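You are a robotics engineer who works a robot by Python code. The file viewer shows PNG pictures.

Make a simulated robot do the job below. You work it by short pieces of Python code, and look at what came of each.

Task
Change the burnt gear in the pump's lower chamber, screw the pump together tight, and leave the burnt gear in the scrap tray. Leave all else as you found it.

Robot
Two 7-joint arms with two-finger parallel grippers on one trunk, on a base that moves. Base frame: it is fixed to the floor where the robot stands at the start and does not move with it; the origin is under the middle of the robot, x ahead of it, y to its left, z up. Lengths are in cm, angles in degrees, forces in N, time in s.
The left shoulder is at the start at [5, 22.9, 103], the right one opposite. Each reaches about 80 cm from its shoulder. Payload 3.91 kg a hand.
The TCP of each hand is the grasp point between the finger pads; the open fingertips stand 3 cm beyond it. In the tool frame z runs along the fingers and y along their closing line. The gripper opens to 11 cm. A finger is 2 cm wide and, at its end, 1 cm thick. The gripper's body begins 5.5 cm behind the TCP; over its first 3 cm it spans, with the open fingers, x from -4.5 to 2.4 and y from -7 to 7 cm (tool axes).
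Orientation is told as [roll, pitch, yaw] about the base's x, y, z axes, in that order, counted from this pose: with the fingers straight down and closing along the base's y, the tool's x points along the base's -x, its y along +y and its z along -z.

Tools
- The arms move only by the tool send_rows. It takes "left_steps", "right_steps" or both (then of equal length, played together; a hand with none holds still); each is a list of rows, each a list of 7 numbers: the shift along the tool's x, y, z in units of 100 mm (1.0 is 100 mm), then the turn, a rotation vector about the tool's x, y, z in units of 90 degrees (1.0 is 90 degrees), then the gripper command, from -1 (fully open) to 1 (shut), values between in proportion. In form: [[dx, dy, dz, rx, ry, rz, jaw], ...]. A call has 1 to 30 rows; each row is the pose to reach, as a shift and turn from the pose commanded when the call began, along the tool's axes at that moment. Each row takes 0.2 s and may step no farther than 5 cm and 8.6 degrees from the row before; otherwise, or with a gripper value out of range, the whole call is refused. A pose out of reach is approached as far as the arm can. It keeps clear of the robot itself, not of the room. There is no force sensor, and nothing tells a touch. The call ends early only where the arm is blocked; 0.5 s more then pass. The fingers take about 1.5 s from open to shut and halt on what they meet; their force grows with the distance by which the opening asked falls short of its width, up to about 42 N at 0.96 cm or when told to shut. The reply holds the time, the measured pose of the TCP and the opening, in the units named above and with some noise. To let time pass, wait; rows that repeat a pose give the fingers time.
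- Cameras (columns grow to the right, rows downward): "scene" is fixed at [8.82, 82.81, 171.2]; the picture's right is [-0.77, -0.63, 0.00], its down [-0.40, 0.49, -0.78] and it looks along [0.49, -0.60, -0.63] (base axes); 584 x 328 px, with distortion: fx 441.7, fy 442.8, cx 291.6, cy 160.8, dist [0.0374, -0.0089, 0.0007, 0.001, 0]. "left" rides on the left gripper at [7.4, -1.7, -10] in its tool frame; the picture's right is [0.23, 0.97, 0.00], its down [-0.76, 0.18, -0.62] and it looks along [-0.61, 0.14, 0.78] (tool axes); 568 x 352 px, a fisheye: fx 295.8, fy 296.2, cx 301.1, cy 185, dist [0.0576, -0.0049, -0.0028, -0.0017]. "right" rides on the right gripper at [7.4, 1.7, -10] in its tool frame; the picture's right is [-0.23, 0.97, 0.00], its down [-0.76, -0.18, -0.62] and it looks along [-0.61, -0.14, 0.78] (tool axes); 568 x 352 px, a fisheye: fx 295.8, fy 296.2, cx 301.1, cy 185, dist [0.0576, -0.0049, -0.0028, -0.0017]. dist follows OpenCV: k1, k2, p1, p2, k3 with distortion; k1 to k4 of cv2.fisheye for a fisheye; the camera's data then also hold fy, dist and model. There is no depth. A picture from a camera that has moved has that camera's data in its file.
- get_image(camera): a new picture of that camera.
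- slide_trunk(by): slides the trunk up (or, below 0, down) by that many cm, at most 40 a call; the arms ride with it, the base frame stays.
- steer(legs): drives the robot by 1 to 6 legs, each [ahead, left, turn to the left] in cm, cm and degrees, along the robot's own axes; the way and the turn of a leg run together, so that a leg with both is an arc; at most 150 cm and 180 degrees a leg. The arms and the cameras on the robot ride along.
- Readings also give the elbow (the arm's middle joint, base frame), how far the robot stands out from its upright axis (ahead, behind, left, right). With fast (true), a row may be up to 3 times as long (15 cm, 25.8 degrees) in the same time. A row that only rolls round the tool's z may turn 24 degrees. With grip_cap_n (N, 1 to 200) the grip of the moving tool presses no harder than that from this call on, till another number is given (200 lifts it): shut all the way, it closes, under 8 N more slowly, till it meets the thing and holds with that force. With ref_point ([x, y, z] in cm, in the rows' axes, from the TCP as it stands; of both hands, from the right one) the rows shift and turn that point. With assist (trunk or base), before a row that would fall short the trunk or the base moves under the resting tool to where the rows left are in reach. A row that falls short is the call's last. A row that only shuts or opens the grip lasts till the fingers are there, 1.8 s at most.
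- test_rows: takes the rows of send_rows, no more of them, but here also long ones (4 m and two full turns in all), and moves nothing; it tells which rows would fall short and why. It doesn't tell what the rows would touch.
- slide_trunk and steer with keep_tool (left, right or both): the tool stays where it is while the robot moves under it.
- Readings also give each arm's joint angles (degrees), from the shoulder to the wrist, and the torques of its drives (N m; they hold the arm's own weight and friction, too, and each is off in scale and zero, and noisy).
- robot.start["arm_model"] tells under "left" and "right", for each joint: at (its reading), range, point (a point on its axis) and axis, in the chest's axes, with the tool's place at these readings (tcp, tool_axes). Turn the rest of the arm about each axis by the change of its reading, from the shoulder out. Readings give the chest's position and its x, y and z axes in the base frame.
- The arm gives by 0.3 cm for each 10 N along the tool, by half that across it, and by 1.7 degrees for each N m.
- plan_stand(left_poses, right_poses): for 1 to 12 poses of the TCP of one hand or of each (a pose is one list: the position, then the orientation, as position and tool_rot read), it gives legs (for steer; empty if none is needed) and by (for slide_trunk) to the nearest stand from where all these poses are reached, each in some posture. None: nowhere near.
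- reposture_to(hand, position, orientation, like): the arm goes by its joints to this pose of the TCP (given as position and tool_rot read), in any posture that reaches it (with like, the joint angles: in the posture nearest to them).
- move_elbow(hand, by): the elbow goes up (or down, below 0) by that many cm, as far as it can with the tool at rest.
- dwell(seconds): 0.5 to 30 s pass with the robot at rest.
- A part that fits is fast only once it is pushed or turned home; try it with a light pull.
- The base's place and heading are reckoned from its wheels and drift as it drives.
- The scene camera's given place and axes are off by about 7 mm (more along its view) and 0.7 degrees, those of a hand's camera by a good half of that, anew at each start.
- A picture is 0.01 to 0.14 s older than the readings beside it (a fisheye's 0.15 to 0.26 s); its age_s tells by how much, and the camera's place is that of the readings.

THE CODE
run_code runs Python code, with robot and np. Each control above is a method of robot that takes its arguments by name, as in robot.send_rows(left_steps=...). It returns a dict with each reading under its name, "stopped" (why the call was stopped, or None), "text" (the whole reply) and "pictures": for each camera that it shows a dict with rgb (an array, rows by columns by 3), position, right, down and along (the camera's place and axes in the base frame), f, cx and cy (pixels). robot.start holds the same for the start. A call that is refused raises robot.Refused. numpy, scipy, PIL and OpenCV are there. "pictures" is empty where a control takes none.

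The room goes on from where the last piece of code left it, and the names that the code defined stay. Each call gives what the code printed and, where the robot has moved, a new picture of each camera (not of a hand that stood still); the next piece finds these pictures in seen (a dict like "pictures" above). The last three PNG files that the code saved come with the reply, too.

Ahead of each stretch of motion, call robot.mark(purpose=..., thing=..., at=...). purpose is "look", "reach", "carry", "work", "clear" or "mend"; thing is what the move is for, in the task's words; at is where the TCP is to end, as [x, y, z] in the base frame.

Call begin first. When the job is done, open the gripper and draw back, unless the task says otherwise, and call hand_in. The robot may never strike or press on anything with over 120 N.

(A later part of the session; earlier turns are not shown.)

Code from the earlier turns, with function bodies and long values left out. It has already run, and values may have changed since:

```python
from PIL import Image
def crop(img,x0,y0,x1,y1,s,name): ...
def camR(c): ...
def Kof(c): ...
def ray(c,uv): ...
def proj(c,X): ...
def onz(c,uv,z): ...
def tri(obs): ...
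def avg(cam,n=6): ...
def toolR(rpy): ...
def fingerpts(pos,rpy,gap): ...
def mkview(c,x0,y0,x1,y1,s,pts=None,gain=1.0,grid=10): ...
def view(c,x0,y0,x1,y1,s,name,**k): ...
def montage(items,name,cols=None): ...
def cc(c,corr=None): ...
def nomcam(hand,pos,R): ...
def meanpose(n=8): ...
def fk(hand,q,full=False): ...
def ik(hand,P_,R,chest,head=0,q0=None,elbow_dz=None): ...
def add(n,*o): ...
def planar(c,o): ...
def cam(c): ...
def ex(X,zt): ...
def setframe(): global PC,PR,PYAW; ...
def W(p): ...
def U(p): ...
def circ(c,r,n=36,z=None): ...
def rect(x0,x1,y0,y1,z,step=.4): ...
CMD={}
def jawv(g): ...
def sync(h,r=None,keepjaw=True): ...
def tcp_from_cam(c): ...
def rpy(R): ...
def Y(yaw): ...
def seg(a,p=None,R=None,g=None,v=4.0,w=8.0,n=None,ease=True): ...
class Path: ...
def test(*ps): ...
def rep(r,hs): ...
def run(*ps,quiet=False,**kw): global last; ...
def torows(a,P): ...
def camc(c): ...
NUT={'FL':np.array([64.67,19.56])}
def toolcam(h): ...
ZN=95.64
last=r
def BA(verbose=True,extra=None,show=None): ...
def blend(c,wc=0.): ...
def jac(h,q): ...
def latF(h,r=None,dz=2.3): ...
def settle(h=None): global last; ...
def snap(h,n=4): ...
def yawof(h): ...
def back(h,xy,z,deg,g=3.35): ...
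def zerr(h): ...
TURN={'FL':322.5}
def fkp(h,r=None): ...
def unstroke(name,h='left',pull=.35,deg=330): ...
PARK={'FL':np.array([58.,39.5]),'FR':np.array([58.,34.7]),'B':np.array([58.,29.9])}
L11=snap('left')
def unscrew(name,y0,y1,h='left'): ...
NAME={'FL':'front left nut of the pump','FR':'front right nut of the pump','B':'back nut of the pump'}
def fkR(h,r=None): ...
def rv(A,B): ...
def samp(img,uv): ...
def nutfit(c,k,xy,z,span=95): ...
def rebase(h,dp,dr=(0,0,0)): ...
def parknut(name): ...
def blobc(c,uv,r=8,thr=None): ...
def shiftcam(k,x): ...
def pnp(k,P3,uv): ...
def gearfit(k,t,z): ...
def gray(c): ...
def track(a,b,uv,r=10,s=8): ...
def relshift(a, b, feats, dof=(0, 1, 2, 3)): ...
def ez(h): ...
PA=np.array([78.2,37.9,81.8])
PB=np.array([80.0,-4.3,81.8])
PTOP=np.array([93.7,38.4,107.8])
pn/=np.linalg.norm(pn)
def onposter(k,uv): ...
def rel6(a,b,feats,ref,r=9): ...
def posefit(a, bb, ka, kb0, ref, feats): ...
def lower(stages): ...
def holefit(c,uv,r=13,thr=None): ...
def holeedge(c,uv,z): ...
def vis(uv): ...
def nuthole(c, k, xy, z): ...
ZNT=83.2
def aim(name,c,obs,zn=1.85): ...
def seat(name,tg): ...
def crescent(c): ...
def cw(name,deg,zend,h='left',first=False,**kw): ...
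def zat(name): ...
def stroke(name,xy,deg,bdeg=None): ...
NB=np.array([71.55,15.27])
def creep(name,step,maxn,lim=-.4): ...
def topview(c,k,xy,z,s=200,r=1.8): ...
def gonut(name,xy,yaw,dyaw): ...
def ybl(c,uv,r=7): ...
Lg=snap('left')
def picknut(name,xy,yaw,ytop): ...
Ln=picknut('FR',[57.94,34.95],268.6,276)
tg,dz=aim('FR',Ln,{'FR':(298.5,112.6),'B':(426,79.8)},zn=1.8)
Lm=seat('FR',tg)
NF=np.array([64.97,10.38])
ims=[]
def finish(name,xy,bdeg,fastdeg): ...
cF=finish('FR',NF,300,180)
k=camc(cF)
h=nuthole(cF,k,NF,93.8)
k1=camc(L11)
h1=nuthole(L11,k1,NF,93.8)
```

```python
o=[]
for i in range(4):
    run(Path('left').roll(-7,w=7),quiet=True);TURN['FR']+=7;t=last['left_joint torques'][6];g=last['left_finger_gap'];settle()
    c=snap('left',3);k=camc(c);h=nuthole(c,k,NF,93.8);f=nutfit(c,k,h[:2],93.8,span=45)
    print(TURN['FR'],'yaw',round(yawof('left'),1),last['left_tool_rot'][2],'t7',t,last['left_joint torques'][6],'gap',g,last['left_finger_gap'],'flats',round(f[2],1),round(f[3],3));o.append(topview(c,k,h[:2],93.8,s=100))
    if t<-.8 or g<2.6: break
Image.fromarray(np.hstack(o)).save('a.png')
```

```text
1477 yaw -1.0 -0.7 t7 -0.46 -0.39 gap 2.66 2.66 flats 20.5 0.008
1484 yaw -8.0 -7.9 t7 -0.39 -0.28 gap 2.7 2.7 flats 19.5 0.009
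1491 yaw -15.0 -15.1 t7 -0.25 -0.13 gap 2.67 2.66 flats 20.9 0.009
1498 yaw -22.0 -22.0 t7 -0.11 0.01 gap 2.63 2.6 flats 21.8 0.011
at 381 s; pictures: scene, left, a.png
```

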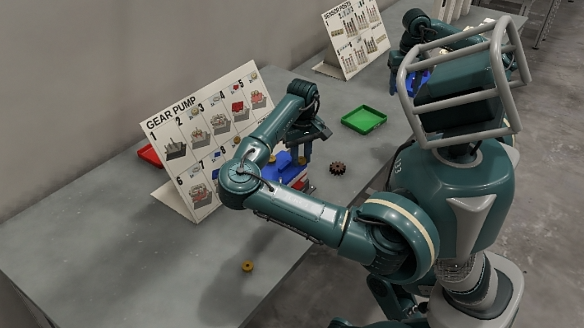

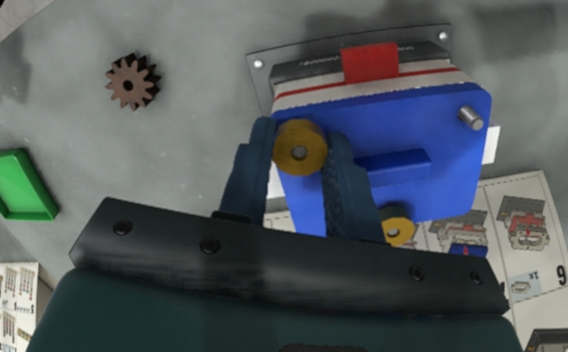

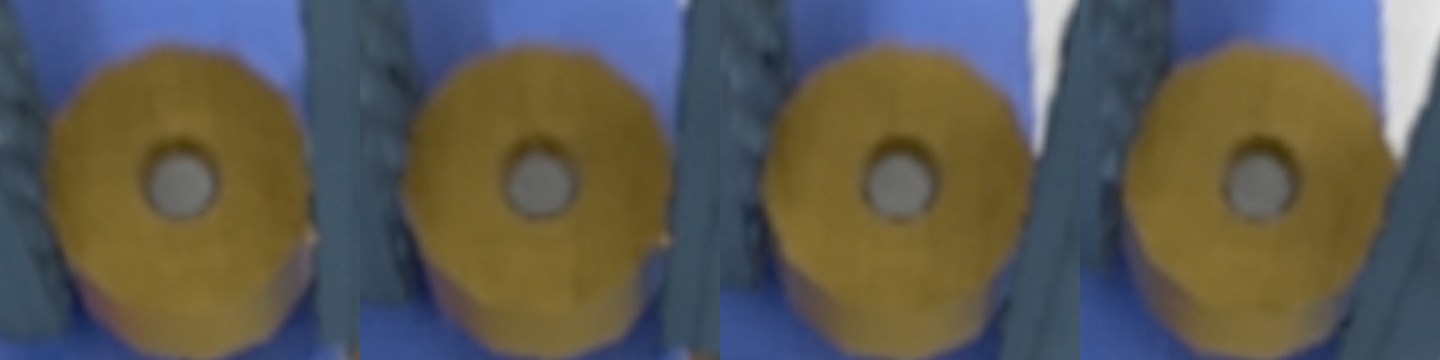

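```python
k=camc(Ln);h=nuthole(Ln,k,NUT['B'],93.8);print('back nut later',nutfit(Ln,k,h[:2],93.8,span=80))
o=[]
for d in (12,6,6):
    run(Path('left').roll(-d,w=6),quiet=True);TURN['FR']+=d;t=last['left_joint torques'][6];g=last['left_finger_gap'];settle()
    c=snap('left',3);k=camc(c);h=nuthole(c,k,NF,93.8);f=nutfit(c,k,h[:2],93.8,span=45)
    print(TURN['FR'],'yaw',round(yawof('left'),1),last['left_tool_rot'][2],'t7',t,last['left_joint torques'][6],'gap',g,last['left_finger_gap'],'flats',round(f[2],1),round(f[3],3));o.append(topview(c,k,h[:2],93.8,s=100))
    if t<-.7: break
Image.fromarray(np.hstack(o)).save('a.png')
```

```text
back nut later (array([71.50714645, 15.21915309]), np.float64(1.3914797114154414), np.float64(18.108511608214677), np.float64(0.026708590442425937))
1510 yaw -34.0 -33.6 t7 -0.5 -0.49 gap 2.52 2.52 flats 17.7 0.01
1516 yaw -40.0 -39.4 t7 -0.58 -0.55 gap 2.53 2.53 flats 19.7 0.211
1522 yaw -46.0 -44.9 t7 -0.68 -0.5 gap 2.54 2.54 flats 8.5 0.011
at 384 s; pictures: scene, left, a.png
```

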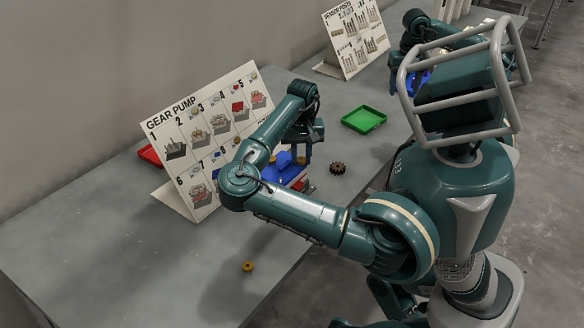

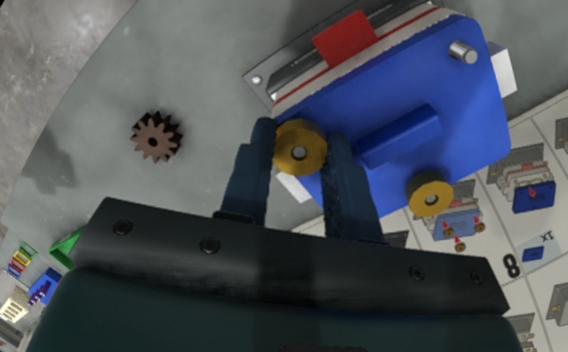

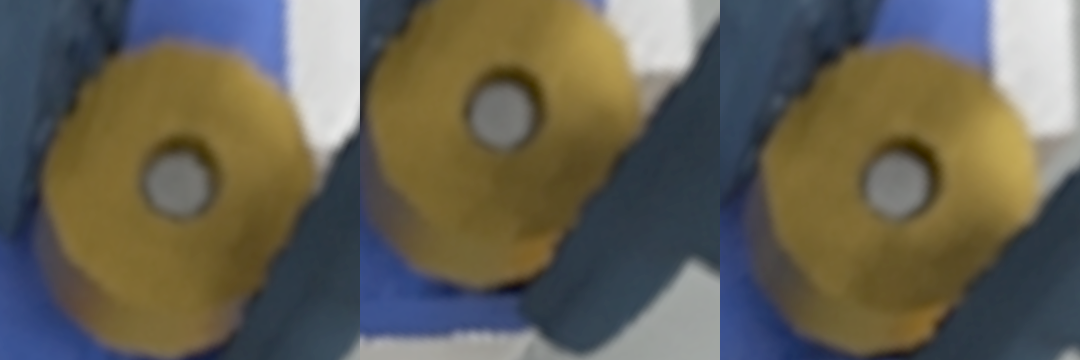

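```python
robot.mark(purpose='clear',thing=NAME['FR'],at=[*NF,97.8])
run(Path('left').grip(3.35).to([*NF,97.7],n=1),quiet=True)
robot.mark(purpose='reach',thing=NAME['B'],at=[*NB,ZN])
p=Path('left').curve([[NF[0]+2,NF[1]+1.5,98.3],[*NB,98.2],[*NB,97.3]],R=84,g=3.6,w=20,r=1.2,t1=.9)
run(p,fast=True,quiet=True)
run(Path('left').to([*NB,ZN-.08],v=.9),quiet=True);print(ez('left'))
robot.mark(purpose='work',thing=NAME['B']+': tighten it',at=[*NB,ZN])
run(Path('left').grip(0),quiet=True);print('gap',last['left_finger_gap'],latF('left').round(1))
def snug(name,first,step,maxn,lim=-.56):
    for i in range(maxn):
        d=first if i==0 else step
        if last['left_joint angles'][6]-d<-168: print('out of range');return False
        run(Path('left').roll(-d,w=8),quiet=True);TURN[name]+=d;t=last['left_joint torques'][6]
        print(TURN[name],'yaw',round(yawof('left'),1),'t7',t,'gap',last['left_finger_gap'])
        if t<lim: return True
    return False
print(snug('B',8,6,10));settle()
c=snap('left',4);k=camc(c);Image.fromarray(topview(c,k,NB,93.8,s=150)).save('a.png');print(nutfit(c,k,NB,93.8,span=45))
```

```text
0.26100961732259975
gap 2.55 [-0.6  1.3]
1490 yaw 30.0 t7 -0.39 gap 2.55
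1496 yaw 24.0 t7 -0.45 gap 2.55
1502 yaw 18.0 t7 -0.56 gap 2.55
1508 yaw 12.0 t7 -0.69 gap 2.55
True
(array([71.54922703, 15.27480395]), np.float64(1.3036927978755153), np.float64(24.986144015745374), np.float64(0.0065264500946827075))
at 391 s; pictures: scene, left, a.png
```

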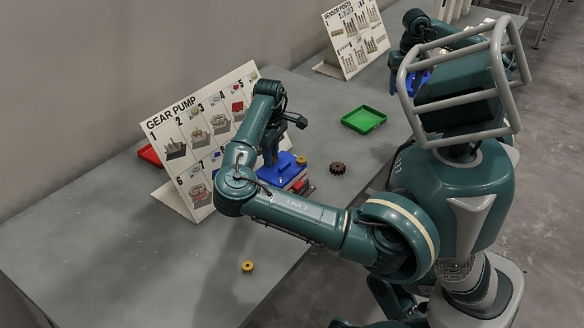

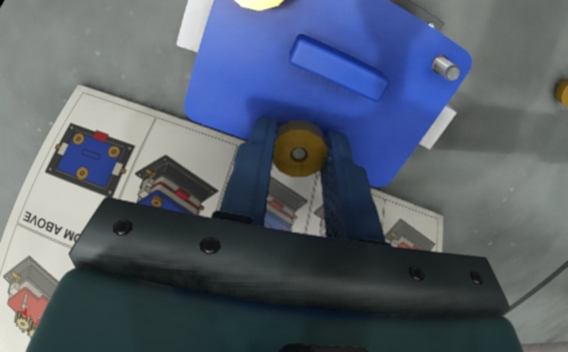

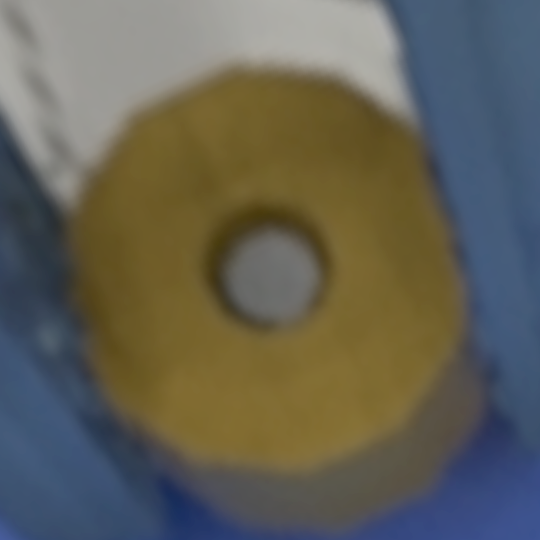

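```python
k=camc(Lg);h=nuthole(Lg,k,PARK['FL'],ZNT);print(h)
run(Path('left').grip(3.5),quiet=True)
Lg2,h,f=gonut('FL',h[:2],270,270-yawof('left'))
```

```text
[58.0767433  39.38007962  0.4168477 ]
every row is in reach
left t 395.3 [58.14, 39.38, 87.43] [0.1, 0.1, -90.3] err [ 0.06 -0.    0.23] [ 0.1 -0.1 -0.3] gap 3.64 
   q [115.3, 82.3, -109.8, 128.1, -84.2, 92.1, 135.2] tq [6.69, -2.77, 5.03, -0.38, 0.02, 0.08, -0.06] elb [35.55, 59.5, 105.08] chest z 103.21
[58.08848263 39.50045076  0.4095889 ] (array([58.13406534, 39.46957309]), np.float64(1.386733052740496), np.float64(6.165066776661854), np.float64(0.02136660933736808))
at 396 s; pictures: scene, left, a.png
```

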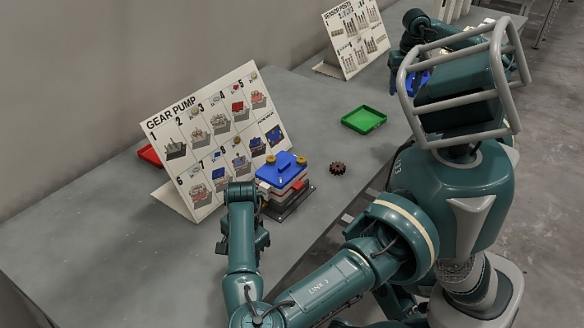

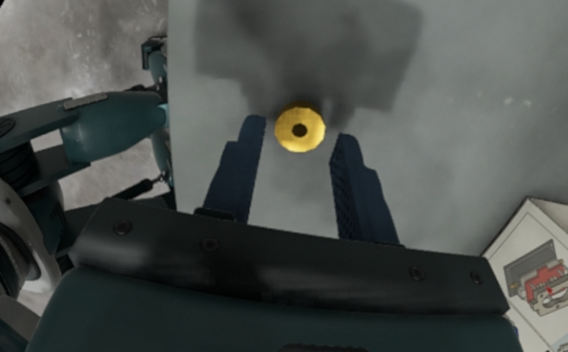

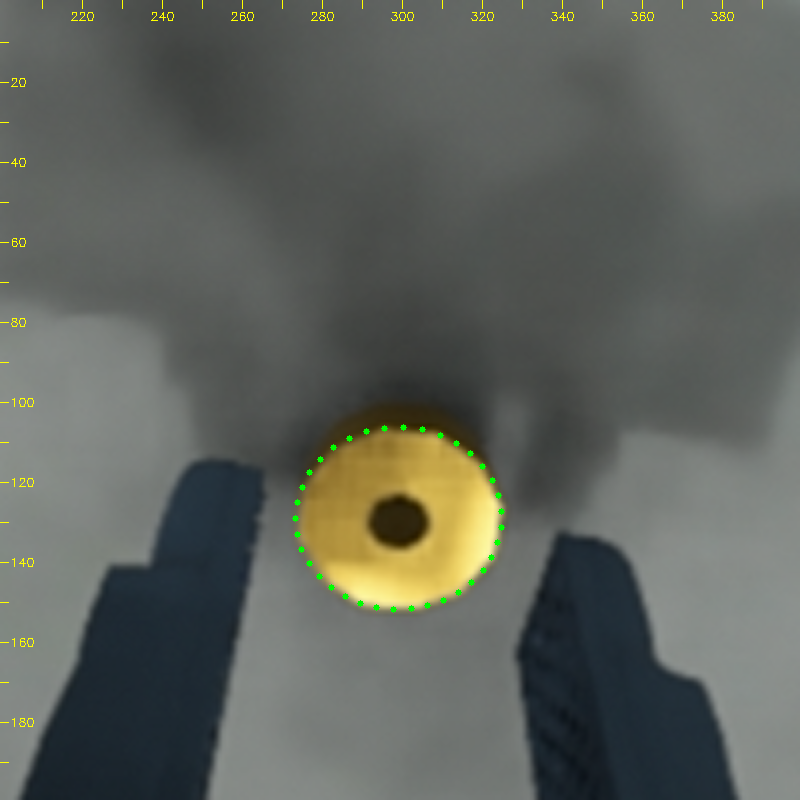

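```python
import inspect
robot.mark(purpose='reach',thing=NAME['FL'],at=[58.10,39.49,84.95])
Ln=picknut('FL',[58.10,39.49],270,274)
print(last['left_finger_gap'], last['left_joint angles'])
P3=np.array([[*NUT[n],93.68] for n in NUT]); print(dict(zip(NUT,proj(camc(Ln),P3).round(1).tolist())))
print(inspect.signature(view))
view(Ln,200,40,420,260,4,'a.png',pts=proj(camc(Ln),P3))
```

```text
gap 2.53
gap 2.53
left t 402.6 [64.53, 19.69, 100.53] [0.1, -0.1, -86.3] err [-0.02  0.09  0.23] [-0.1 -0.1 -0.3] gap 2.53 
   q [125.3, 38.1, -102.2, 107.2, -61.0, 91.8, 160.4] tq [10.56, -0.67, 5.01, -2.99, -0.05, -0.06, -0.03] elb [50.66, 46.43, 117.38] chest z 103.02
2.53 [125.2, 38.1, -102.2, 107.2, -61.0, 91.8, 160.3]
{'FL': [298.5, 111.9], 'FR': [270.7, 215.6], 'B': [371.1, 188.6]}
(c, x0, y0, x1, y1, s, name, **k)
at 403 s; pictures: scene, left, a.png
```

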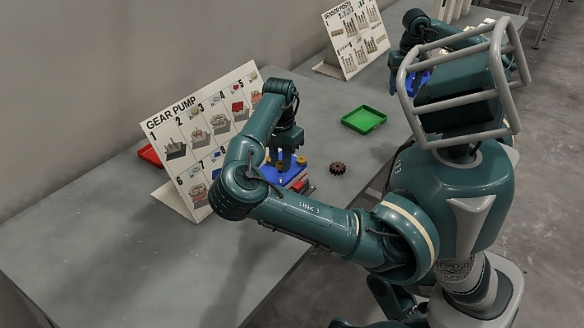

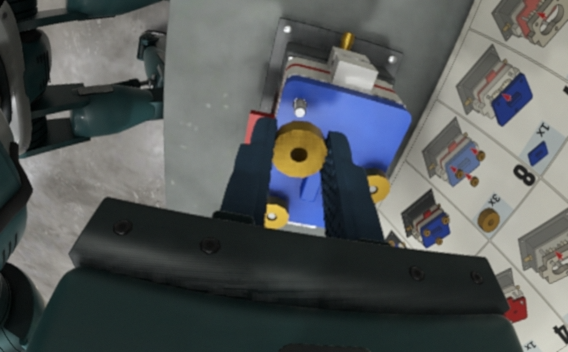

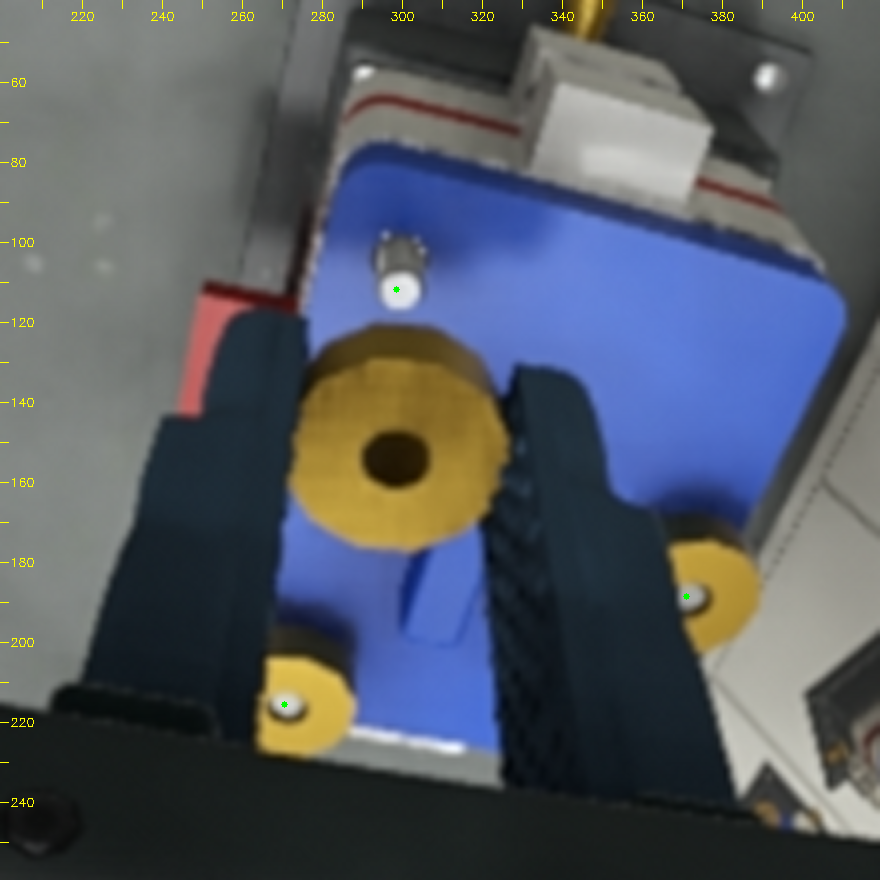

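```python
tg,dz=aim('FL',Ln,{'FL':(299.3,112.0),'FR':(271.0,215.5),'B':(371.6,188.6)},zn=1.8);print(tg,dz)
view(Ln,280,90,320,130,16,'a.png',pts=np.array([[299.3,112.0]]))
```

```text
shift [-0.052  0.001  0.02   0.03 ] stud [64.605 19.597 93.66 ] hole [-0.054  0.013  0.411]
[64.58918377 19.64994337] 0.02037082754267769
at 403 s; pictures: a.png
```

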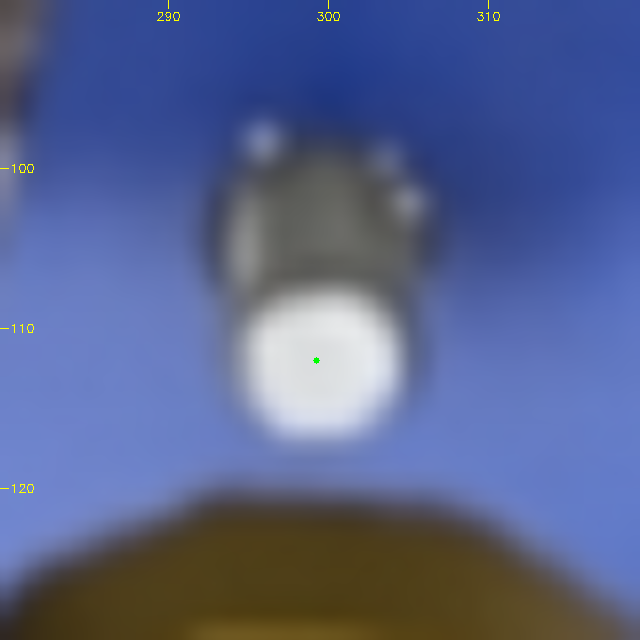

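```python
Lm=seat('FL',tg);print(crescent(Lm))
view(Lm,240,100,360,210,7,'a.png')
```

```text
e0 0.12 [11.33, -0.66, 4.99, -2.57, -0.02, 0.01, 0.01]
96.65 dz 0.08 F [-0.4  0. ] [11.13, -1.09, 5.12, -2.5, -0.07, -0.04, 0.0] 2.53
96.0 dz 0.19 F [-1.9 -1.6] [10.29, 0.2, 4.15, -3.28, -0.51, 0.17, -0.09] 2.53
(np.float64(9.0), array([298.5, 154.4]))
at 406 s; pictures: scene, left, a.png
```

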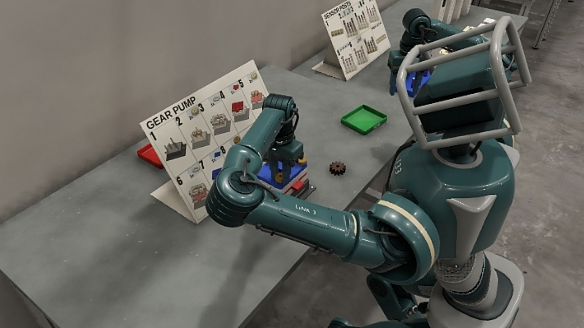

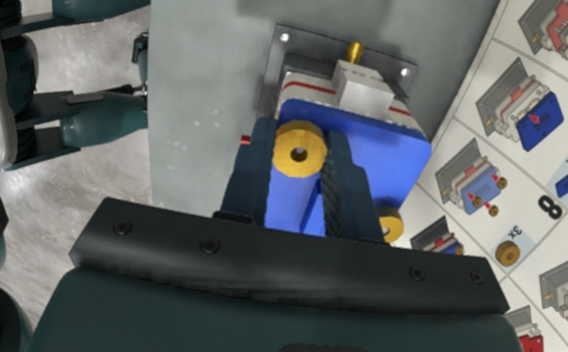

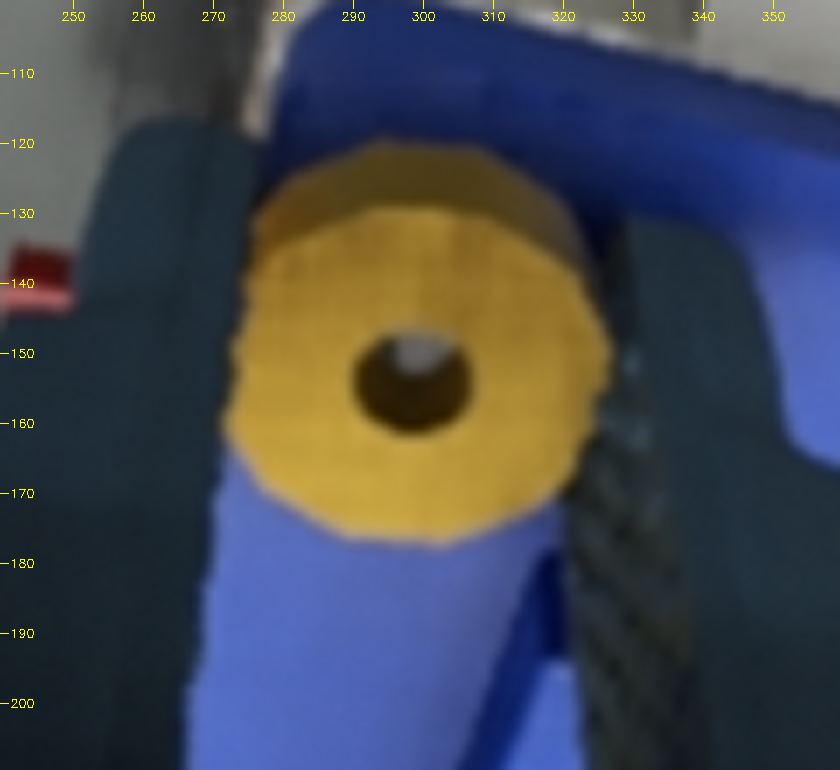

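```python
TURN['FL']=0
robot.mark(purpose='work',thing='screw down '+NAME['FL'],at=[*tg,95.88])
c=cw('FL',320,95.88,first=True,grip_cap_n=30)
view(c,240,100,360,210,7,'a.png')
```

```text
FL turned 320 ez 0.43 gap 2.53 F [-2.5 -2.4] q7 -152.8 tq [10.76, 0.35, 4.74, -1.85, -0.64, 0.34, -0.1] crescent (np.float64(7.9), array([298.5, 154.5]))
at 410 s; pictures: scene, left, a.png
```

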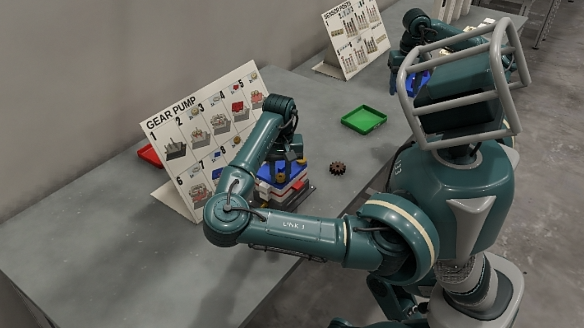

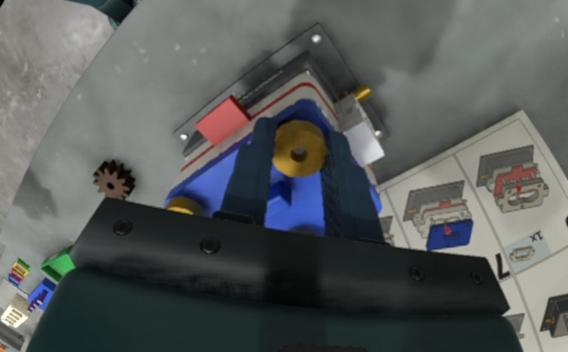

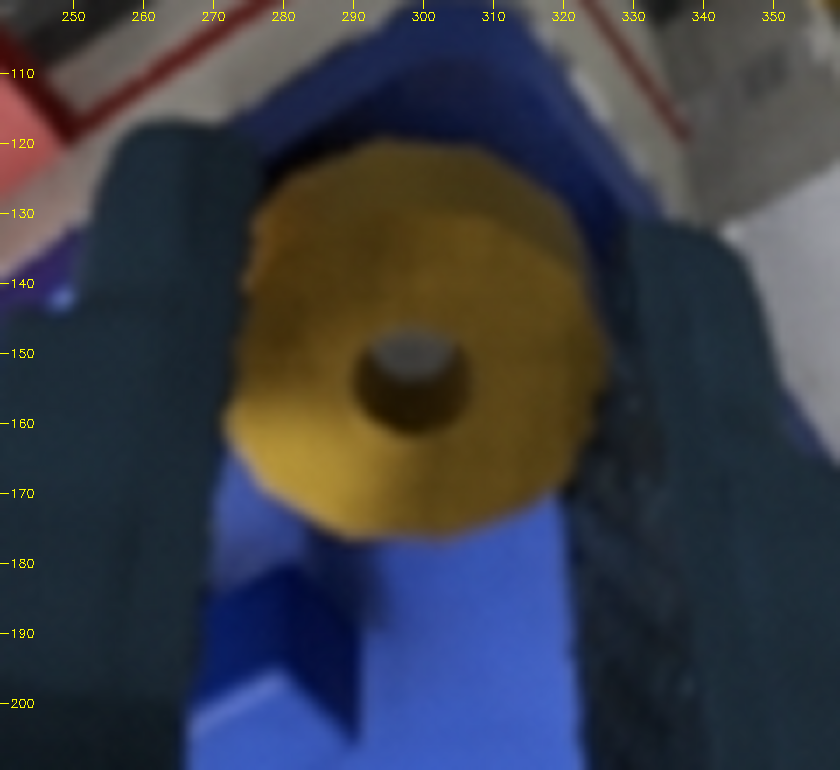

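```python
xyFL=[64.57,19.62]
for i in range(3):
    c=stroke('FL',xyFL,315)
    if last['left_joint torques'][6]<-.25: break
view(c,240,100,360,210,7,'a.png')
```

```text
FL turned 635 ez -0.01 gap 2.51 F [-1.7 -3. ] q7 -152.5 tq [12.2, 1.06, 5.86, -2.53, -0.52, 0.52, -0.06] crescent (np.float64(7.0), array([298.3, 154.6]))
FL turned 950 ez 0.19 gap 2.5 F [-3.4 -1.9] q7 -152.6 tq [12.49, -0.15, 6.38, -2.71, -0.79, 0.19, -0.08] crescent (np.float64(5.2), array([298.2, 154.6]))
FL turned 1265 ez 0.05 gap 2.52 F [-3.1 -0.6] q7 -152.6 tq [12.12, 0.64, 6.05, -2.25, -0.66, -0.06, -0.12] crescent (np.float64(4.4), array([298.3, 154.8]))
at 434 s; pictures: scene, left, a.png
```

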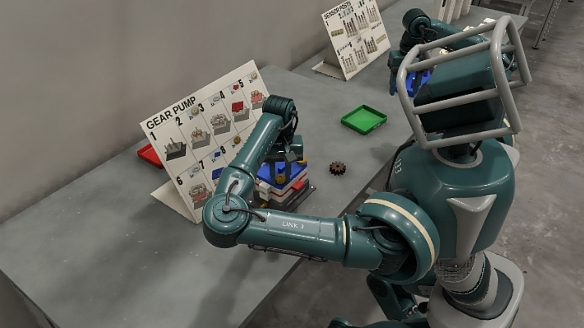

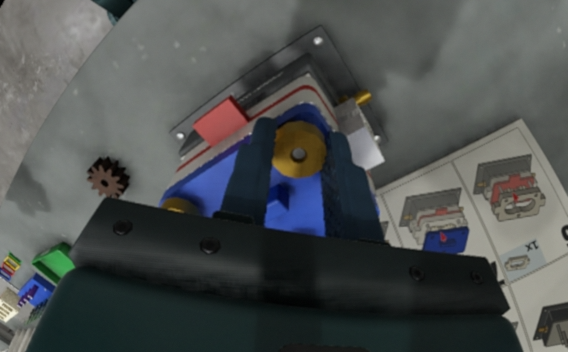

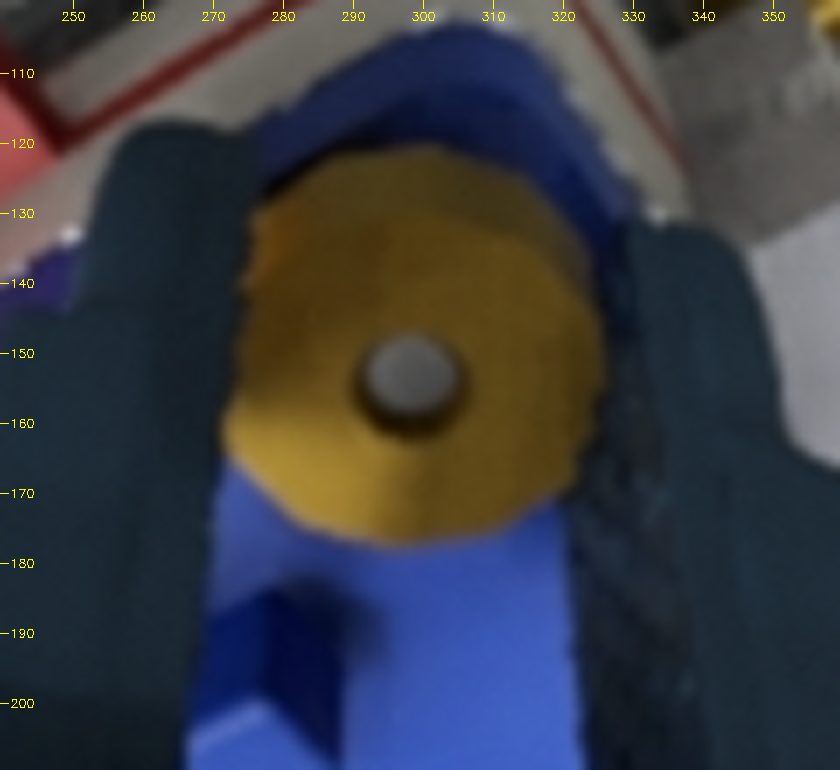

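```python
c=finish('FL',xyFL,315,135);print(crescent(c))
view(c,240,100,360,210,7,'a.png')
```

```text
FL turned 1400 ez 0.23 gap 2.48 F [-0.8 -4.8] q7 24.1 tq [10.68, 0.3, 4.43, -2.02, -0.49, 0.9, -0.06] crescent (np.float64(4.7), array([287.6, 149.3]))
1414 yaw 120.0 t7 -0.11 gap 2.48
1428 yaw 106.0 t7 -0.09 gap 2.48
1442 yaw 92.0 t7 -0.09 gap 2.48
1456 yaw 78.0 t7 -0.1 gap 2.48
1470 yaw 64.0 t7 -0.3 gap 2.48
1484 yaw 50.0 t7 -0.52 gap 2.48
(np.float64(3.3), array([298.3, 154.3]))
at 444 s; pictures: scene, left, a.png
```

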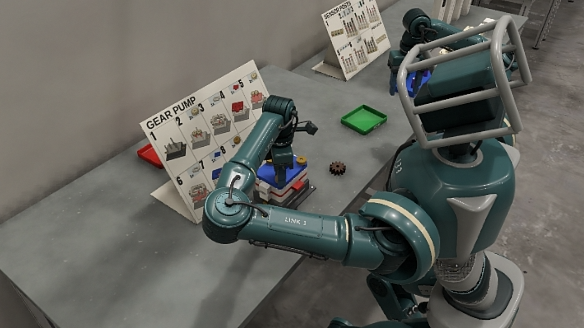

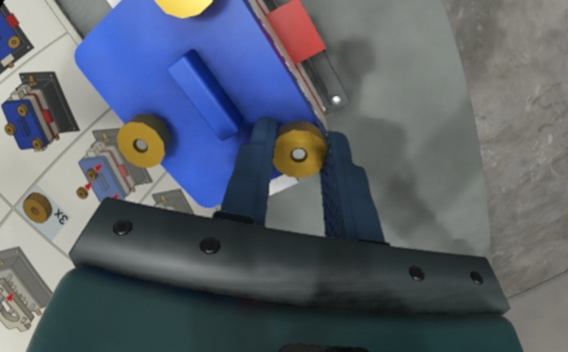

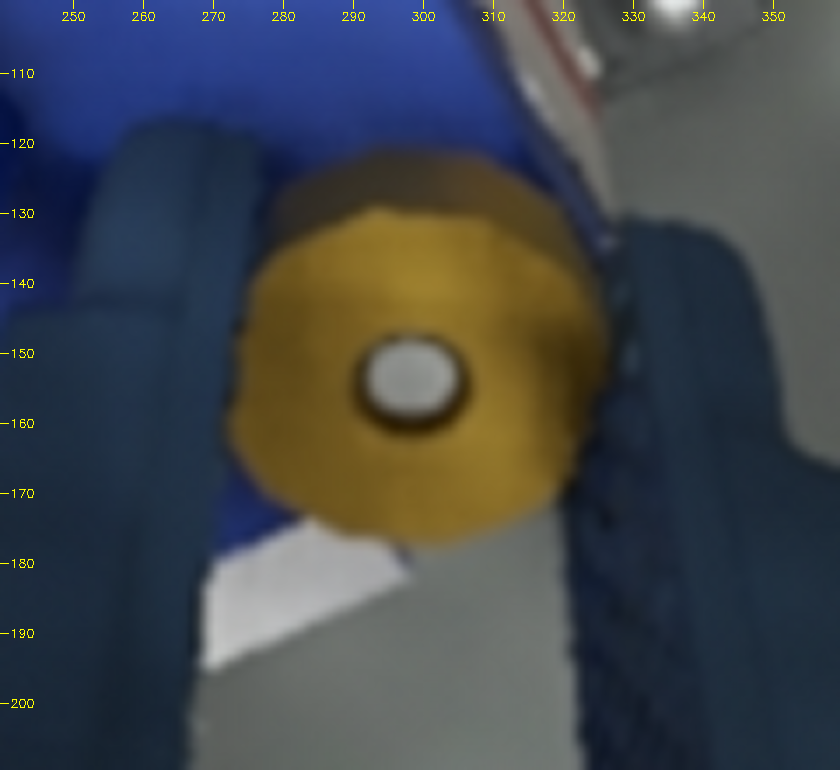

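```python
print(snug('FL',10,4,3,lim=-.64))
print(last['text'])
```

```text
1494 yaw 40.0 t7 -0.74 gap 2.53
True
time: 444.8
left_position: [64.45, 19.55, 95.75]
left_tool_rot: [-0.1, 0.2, 40.9]
left_finger_gap: 2.53
left_joint angles: [104.9, 40.3, -86.0, 111.2, -74.1, 98.2, -66.4]
left_joint torques: [10.68, 0.09, 5.03, -1.36, -0.46, 0.23, -0.74]
left_elbow: [54.04, 47.42, 109.94]
right_position: [56.2, -28.0, 103.38]
right_tool_rot: [-0.4, -0.1, -44.9]
right_finger_gap: 6.05
right_joint angles: [132.3, 76.6, -97.5, 119.1, -63.6, 114.4, -87.6]
right_joint torques: [6.07, -5.48, 4.47, -2.0, -0.01, 0.0, 0.02]
right_elbow: [36.66, -46.63, 109.54]
left joints allow a turn about the tool's z of: [100.0, -260.0]
trunk travel left (down, up): [-25.1, 25.2]
robot x, y, heading: [24.63, 5.95, 0.1]
stands out: [45.2, 29.5, 47.4, 59.0]
chest position: [24.76, 5.96, 103.22]
chest axes: [[1.0, -0.0019, 0.0004], [0.0019, 1.0, 0.0002], [-0.0004, -0.0002, 1.0]]
at 445 s; pictures: scene, left
```

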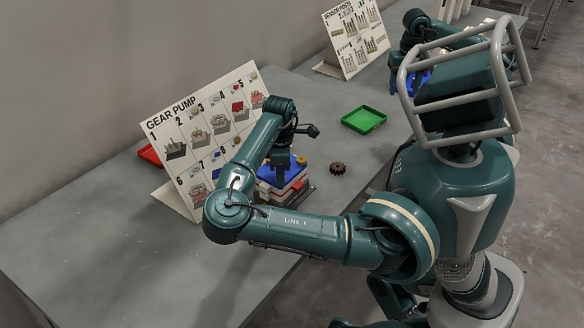

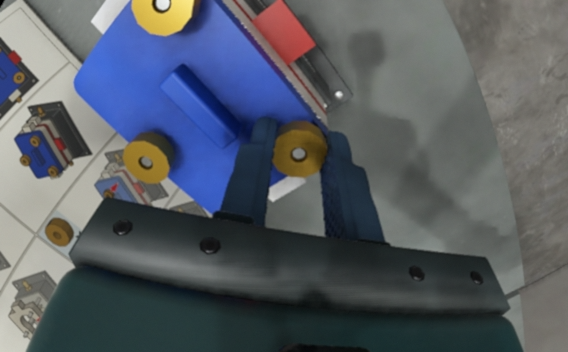

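```python
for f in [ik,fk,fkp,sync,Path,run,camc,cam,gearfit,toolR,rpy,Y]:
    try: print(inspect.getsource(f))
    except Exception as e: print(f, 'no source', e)
print(robot.start['arm_model']['left'])
print(PA,PB,PTOP,pn)
S=snap('scene',8)
view(S,340,100,584,328,4,'a.png',gain=1.5)
view(S,110,40,310,240,5,'b.png')
```

```text
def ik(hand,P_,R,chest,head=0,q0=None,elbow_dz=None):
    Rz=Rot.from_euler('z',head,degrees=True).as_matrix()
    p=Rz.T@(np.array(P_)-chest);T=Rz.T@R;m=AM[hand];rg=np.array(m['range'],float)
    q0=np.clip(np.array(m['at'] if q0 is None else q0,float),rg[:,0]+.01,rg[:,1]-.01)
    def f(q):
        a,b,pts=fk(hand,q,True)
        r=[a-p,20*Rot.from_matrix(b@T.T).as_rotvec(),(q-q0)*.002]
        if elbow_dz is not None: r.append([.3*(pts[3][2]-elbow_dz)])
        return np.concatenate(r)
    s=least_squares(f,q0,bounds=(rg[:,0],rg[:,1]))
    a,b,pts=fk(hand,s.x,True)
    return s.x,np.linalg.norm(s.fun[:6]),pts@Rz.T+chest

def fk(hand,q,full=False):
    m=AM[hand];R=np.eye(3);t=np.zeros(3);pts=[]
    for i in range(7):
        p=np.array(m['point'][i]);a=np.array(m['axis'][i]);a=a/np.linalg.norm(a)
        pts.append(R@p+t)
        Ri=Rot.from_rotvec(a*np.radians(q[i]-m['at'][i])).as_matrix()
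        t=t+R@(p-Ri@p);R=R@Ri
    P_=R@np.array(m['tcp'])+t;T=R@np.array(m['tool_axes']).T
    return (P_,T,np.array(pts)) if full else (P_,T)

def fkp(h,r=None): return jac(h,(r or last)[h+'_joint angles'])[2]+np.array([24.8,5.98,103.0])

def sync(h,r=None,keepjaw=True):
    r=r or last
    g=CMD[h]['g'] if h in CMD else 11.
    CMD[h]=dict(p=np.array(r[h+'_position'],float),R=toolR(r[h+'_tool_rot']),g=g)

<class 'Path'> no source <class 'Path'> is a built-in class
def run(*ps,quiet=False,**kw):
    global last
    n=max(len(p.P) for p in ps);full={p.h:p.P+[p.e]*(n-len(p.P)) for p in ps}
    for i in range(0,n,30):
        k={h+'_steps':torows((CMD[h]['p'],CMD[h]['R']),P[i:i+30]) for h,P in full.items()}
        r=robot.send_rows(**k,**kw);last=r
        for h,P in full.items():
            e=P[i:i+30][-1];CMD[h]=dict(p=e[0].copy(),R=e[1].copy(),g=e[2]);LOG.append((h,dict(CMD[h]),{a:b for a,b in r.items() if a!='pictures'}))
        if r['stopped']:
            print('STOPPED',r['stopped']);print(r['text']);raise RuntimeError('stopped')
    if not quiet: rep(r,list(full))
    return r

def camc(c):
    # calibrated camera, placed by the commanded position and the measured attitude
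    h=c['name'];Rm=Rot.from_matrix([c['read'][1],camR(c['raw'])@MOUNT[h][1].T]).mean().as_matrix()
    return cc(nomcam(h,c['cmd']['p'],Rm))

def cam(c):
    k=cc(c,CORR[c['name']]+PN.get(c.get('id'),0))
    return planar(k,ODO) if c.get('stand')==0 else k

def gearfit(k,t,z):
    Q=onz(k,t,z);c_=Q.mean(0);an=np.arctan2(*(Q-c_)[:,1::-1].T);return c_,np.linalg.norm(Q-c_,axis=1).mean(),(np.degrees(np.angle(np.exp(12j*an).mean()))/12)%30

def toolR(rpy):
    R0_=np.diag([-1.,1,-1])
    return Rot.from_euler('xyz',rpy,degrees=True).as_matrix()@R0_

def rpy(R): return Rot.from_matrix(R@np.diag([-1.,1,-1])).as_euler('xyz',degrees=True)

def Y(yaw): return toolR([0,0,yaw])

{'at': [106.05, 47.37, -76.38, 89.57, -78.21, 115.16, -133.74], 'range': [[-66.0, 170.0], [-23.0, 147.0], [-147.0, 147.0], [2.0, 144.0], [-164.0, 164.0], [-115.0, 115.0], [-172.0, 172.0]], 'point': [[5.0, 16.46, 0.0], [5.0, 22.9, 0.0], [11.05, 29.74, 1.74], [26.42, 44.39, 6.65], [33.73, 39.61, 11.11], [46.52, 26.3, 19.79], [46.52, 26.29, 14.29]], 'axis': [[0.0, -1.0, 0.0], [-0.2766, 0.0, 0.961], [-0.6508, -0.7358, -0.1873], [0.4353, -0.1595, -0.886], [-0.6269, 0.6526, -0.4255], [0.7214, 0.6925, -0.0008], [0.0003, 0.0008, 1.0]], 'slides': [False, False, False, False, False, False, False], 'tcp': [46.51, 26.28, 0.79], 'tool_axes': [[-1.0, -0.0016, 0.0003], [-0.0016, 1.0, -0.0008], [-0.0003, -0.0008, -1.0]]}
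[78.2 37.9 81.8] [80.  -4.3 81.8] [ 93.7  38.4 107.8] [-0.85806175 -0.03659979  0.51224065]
at 445 s; pictures: a.png, b.png
```

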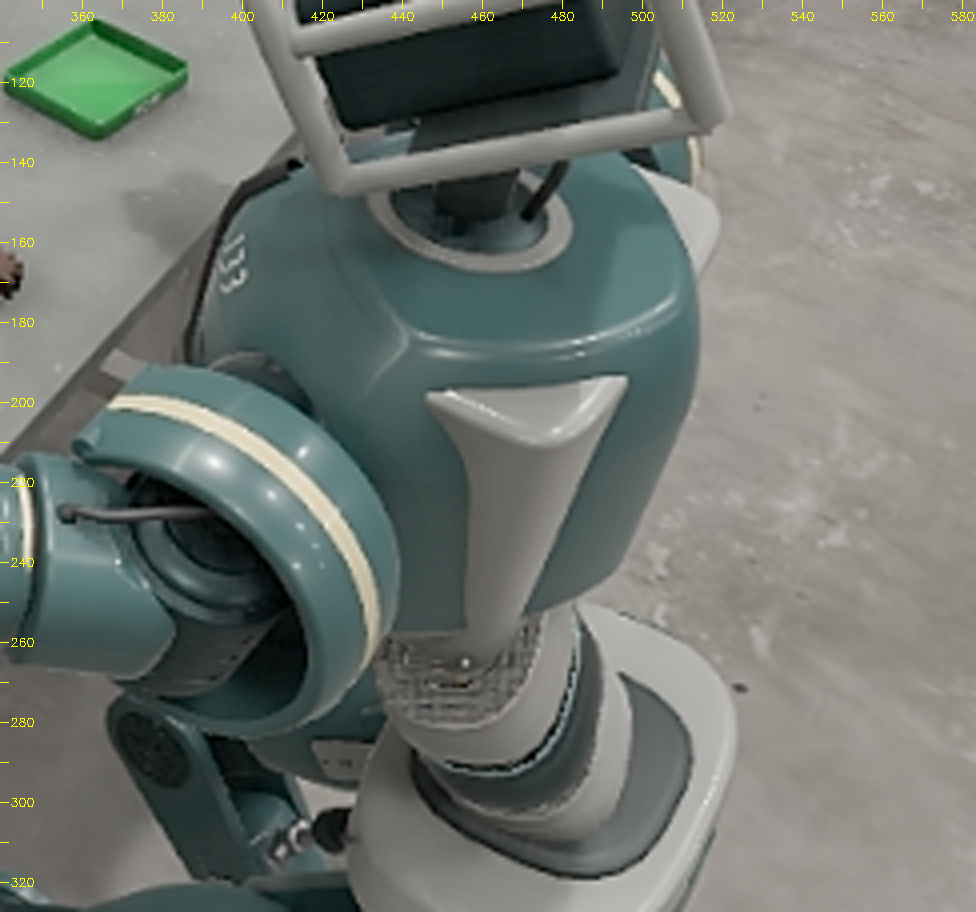

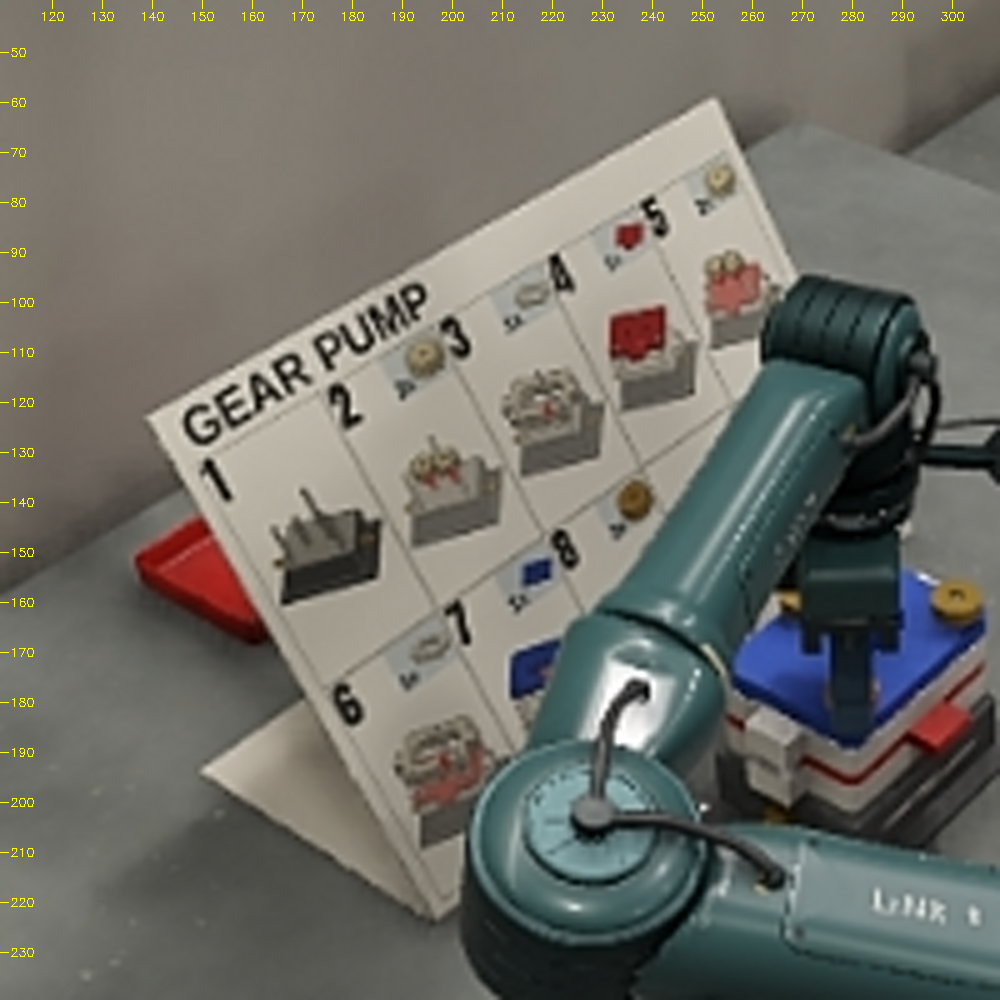

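```python
def endpose(legs):
    x,y,h=last['robot x, y, heading']
    for a,l,t in legs:
        tr=np.radians(t);hr=np.radians(h)
        if abs(tr)<1e-6: dx,dy=a,l
        else:
            s,c_=np.sin(tr)/tr,(1-np.cos(tr))/tr; dx,dy=a*s-l*c_,a*c_+l*s
        x+=dx*np.cos(hr)-dy*np.sin(hr);y+=dx*np.sin(hr)+dy*np.cos(hr);h+=t
    return np.round([x,y,h],1)
for pose in ([107.5,26.5,85.5,0,0,0],[107.5,26.5,85.5,0,0,-45],[107.5,26.5,100,0,0,0],[107.5,50,86,0,0,0],[112,26.5,85.5,0,0,0],[116,26.5,85.5,0,0,0],[120,26.5,85.5,0,0,0],[112,50,86,0,0,0],[107.5,26.5,85.5,0,-30,-90],[107.5,26.5,85.5,0,-40,-60]):
    r=robot.plan_stand(left_poses=[pose]);
    print(pose,r['text'].replace('\n',' | '), endpose(r['legs']) if r.get('legs') is not None else None)
view(Ln,0,0,240,240,4,'a.png',gain=1.8)
```

```text
[107.5, 26.5, 85.5, 0, 0, 0] legs: [[7.5, 7.5, 0.0], [0.0, 0.0, -60.0]] | by: -10.0 [ 32.1  13.5 -59.9]
[107.5, 26.5, 85.5, 0, 0, -45] legs: [[7.5, 7.5, 0.0], [0.0, 0.0, -60.0]] | by: -10.0 [ 32.1  13.5 -59.9]
[107.5, 26.5, 100, 0, 0, 0] legs: [[7.5, 7.5, 0.0], [0.0, 0.0, -90.0]] | by: 10.0 [ 32.1  13.5 -89.9]
[107.5, 50, 86, 0, 0, 0] legs: [[7.5, 37.5, 0.0], [0.0, 0.0, -90.0]] | by: -10.0 [ 32.1  43.5 -89.9]
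[112, 26.5, 85.5, 0, 0, 0] legs: [[7.5, 22.5, 0.0], [0.0, 0.0, -90.0]] | by: -10.0 [ 32.1  28.5 -89.9]
[116, 26.5, 85.5, 0, 0, 0] legs: None | by: None None
[120, 26.5, 85.5, 0, 0, 0] legs: None | by: None None
[112, 50, 86, 0, 0, 0] legs: None | by: None None
[107.5, 26.5, 85.5, 0, -30, -90] legs: [[7.5, 15.0, 0.0], [0.0, 0.0, -60.0]] | by: -10.0 [ 32.1  21.  -59.9]
[107.5, 26.5, 85.5, 0, -40, -60] legs: [[7.5, 15.0, 0.0], [0.0, 0.0, -60.0]] | by: -10.0 [ 32.1  21.  -59.9]
at 445 s; pictures: scene, a.png
```

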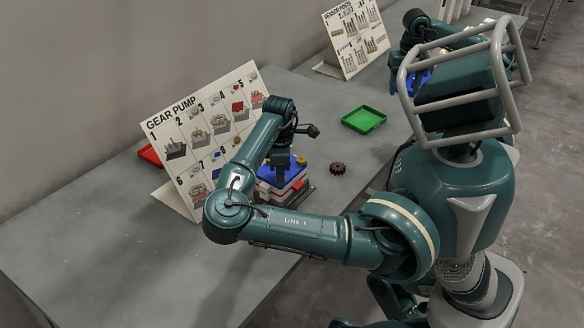

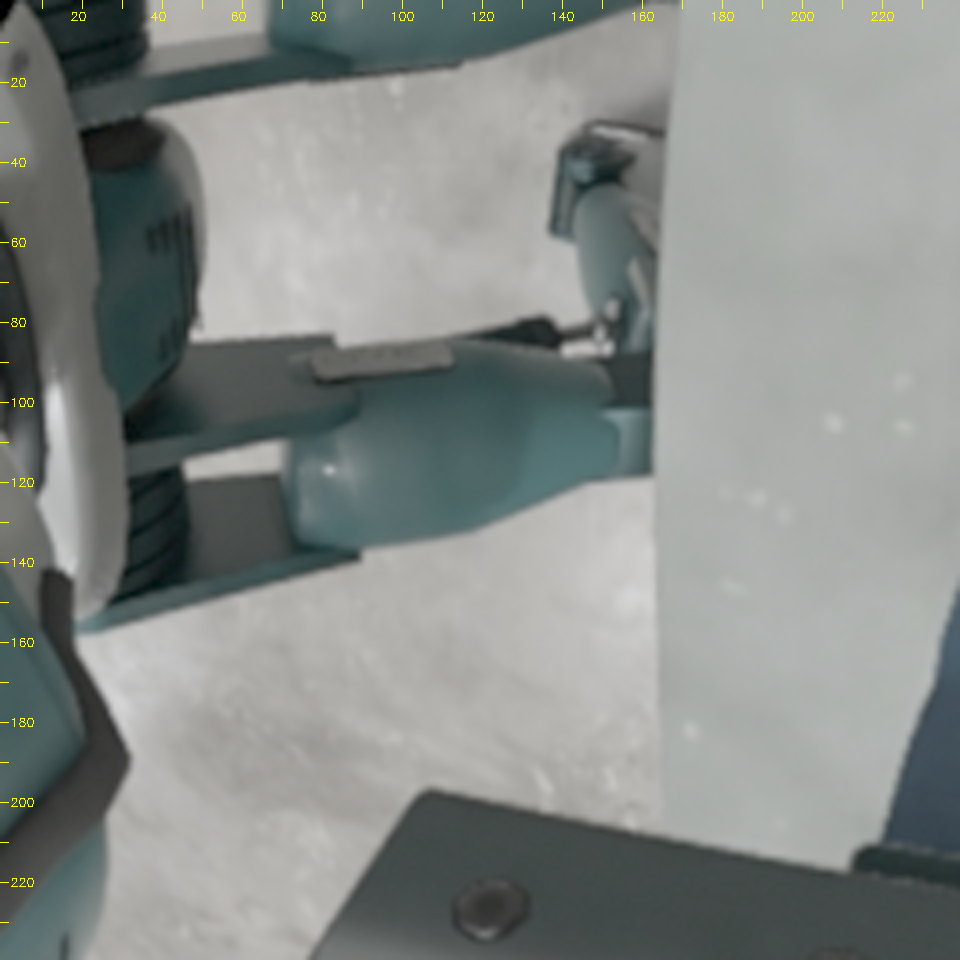

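```python
k=cam(S)
print(robot.start['stands out'])
print('edge',onz(k,np.array([[241,326],[310,248],[372,180],[395,155]]),81.75).round(1))
print('tray',onz(k,np.array([[137,152.5],[160.5,165.5],[149,143.5]]),83.6).round(1))
print('flap',onz(k,np.array([[150,193.7],[196,223],[171,179.5]]),81.8).round(1))
ax=np.array([[24.8,6,z] for z in range(40,131,10)])
ring=lambda z,r:np.array([[24.8+r*np.cos(a),6+r*np.sin(a),z] for a in np.radians(np.arange(0,360,10))])
print(proj(k,ax).round(0))
view(S,340,130,584,328,4,'a.png',gain=1.5,pts=np.r_[proj(k,ax),proj(k,ring(81.75,15))])
view(S,200,120,440,328,4,'b.png',gain=1.5)
```

```text
[51.3, 29.5, 51.2, 40.4]
edge [[ 48.8  51.3  81.8]
 [ 50.1  25.   81.8]
 [ 51.3  -6.9  81.8]
 [ 51.9 -21.6  81.8]]
tray [[113.5  31.   83.6]
 [103.   30.2  83.6]
 [114.4  25.8  83.6]]
flap [[97.2 38.8 81.8]
 [78.7 37.8 81.8]
 [97.4 31.1 81.8]]
[[408. 338.]
 [414. 321.]
 [420. 302.]
 [427. 281.]
 [435. 257.]
 [444. 231.]
 [454. 202.]
 [466. 168.]
 [479. 129.]
 [495.  84.]]
at 445 s; pictures: a.png, b.png
```

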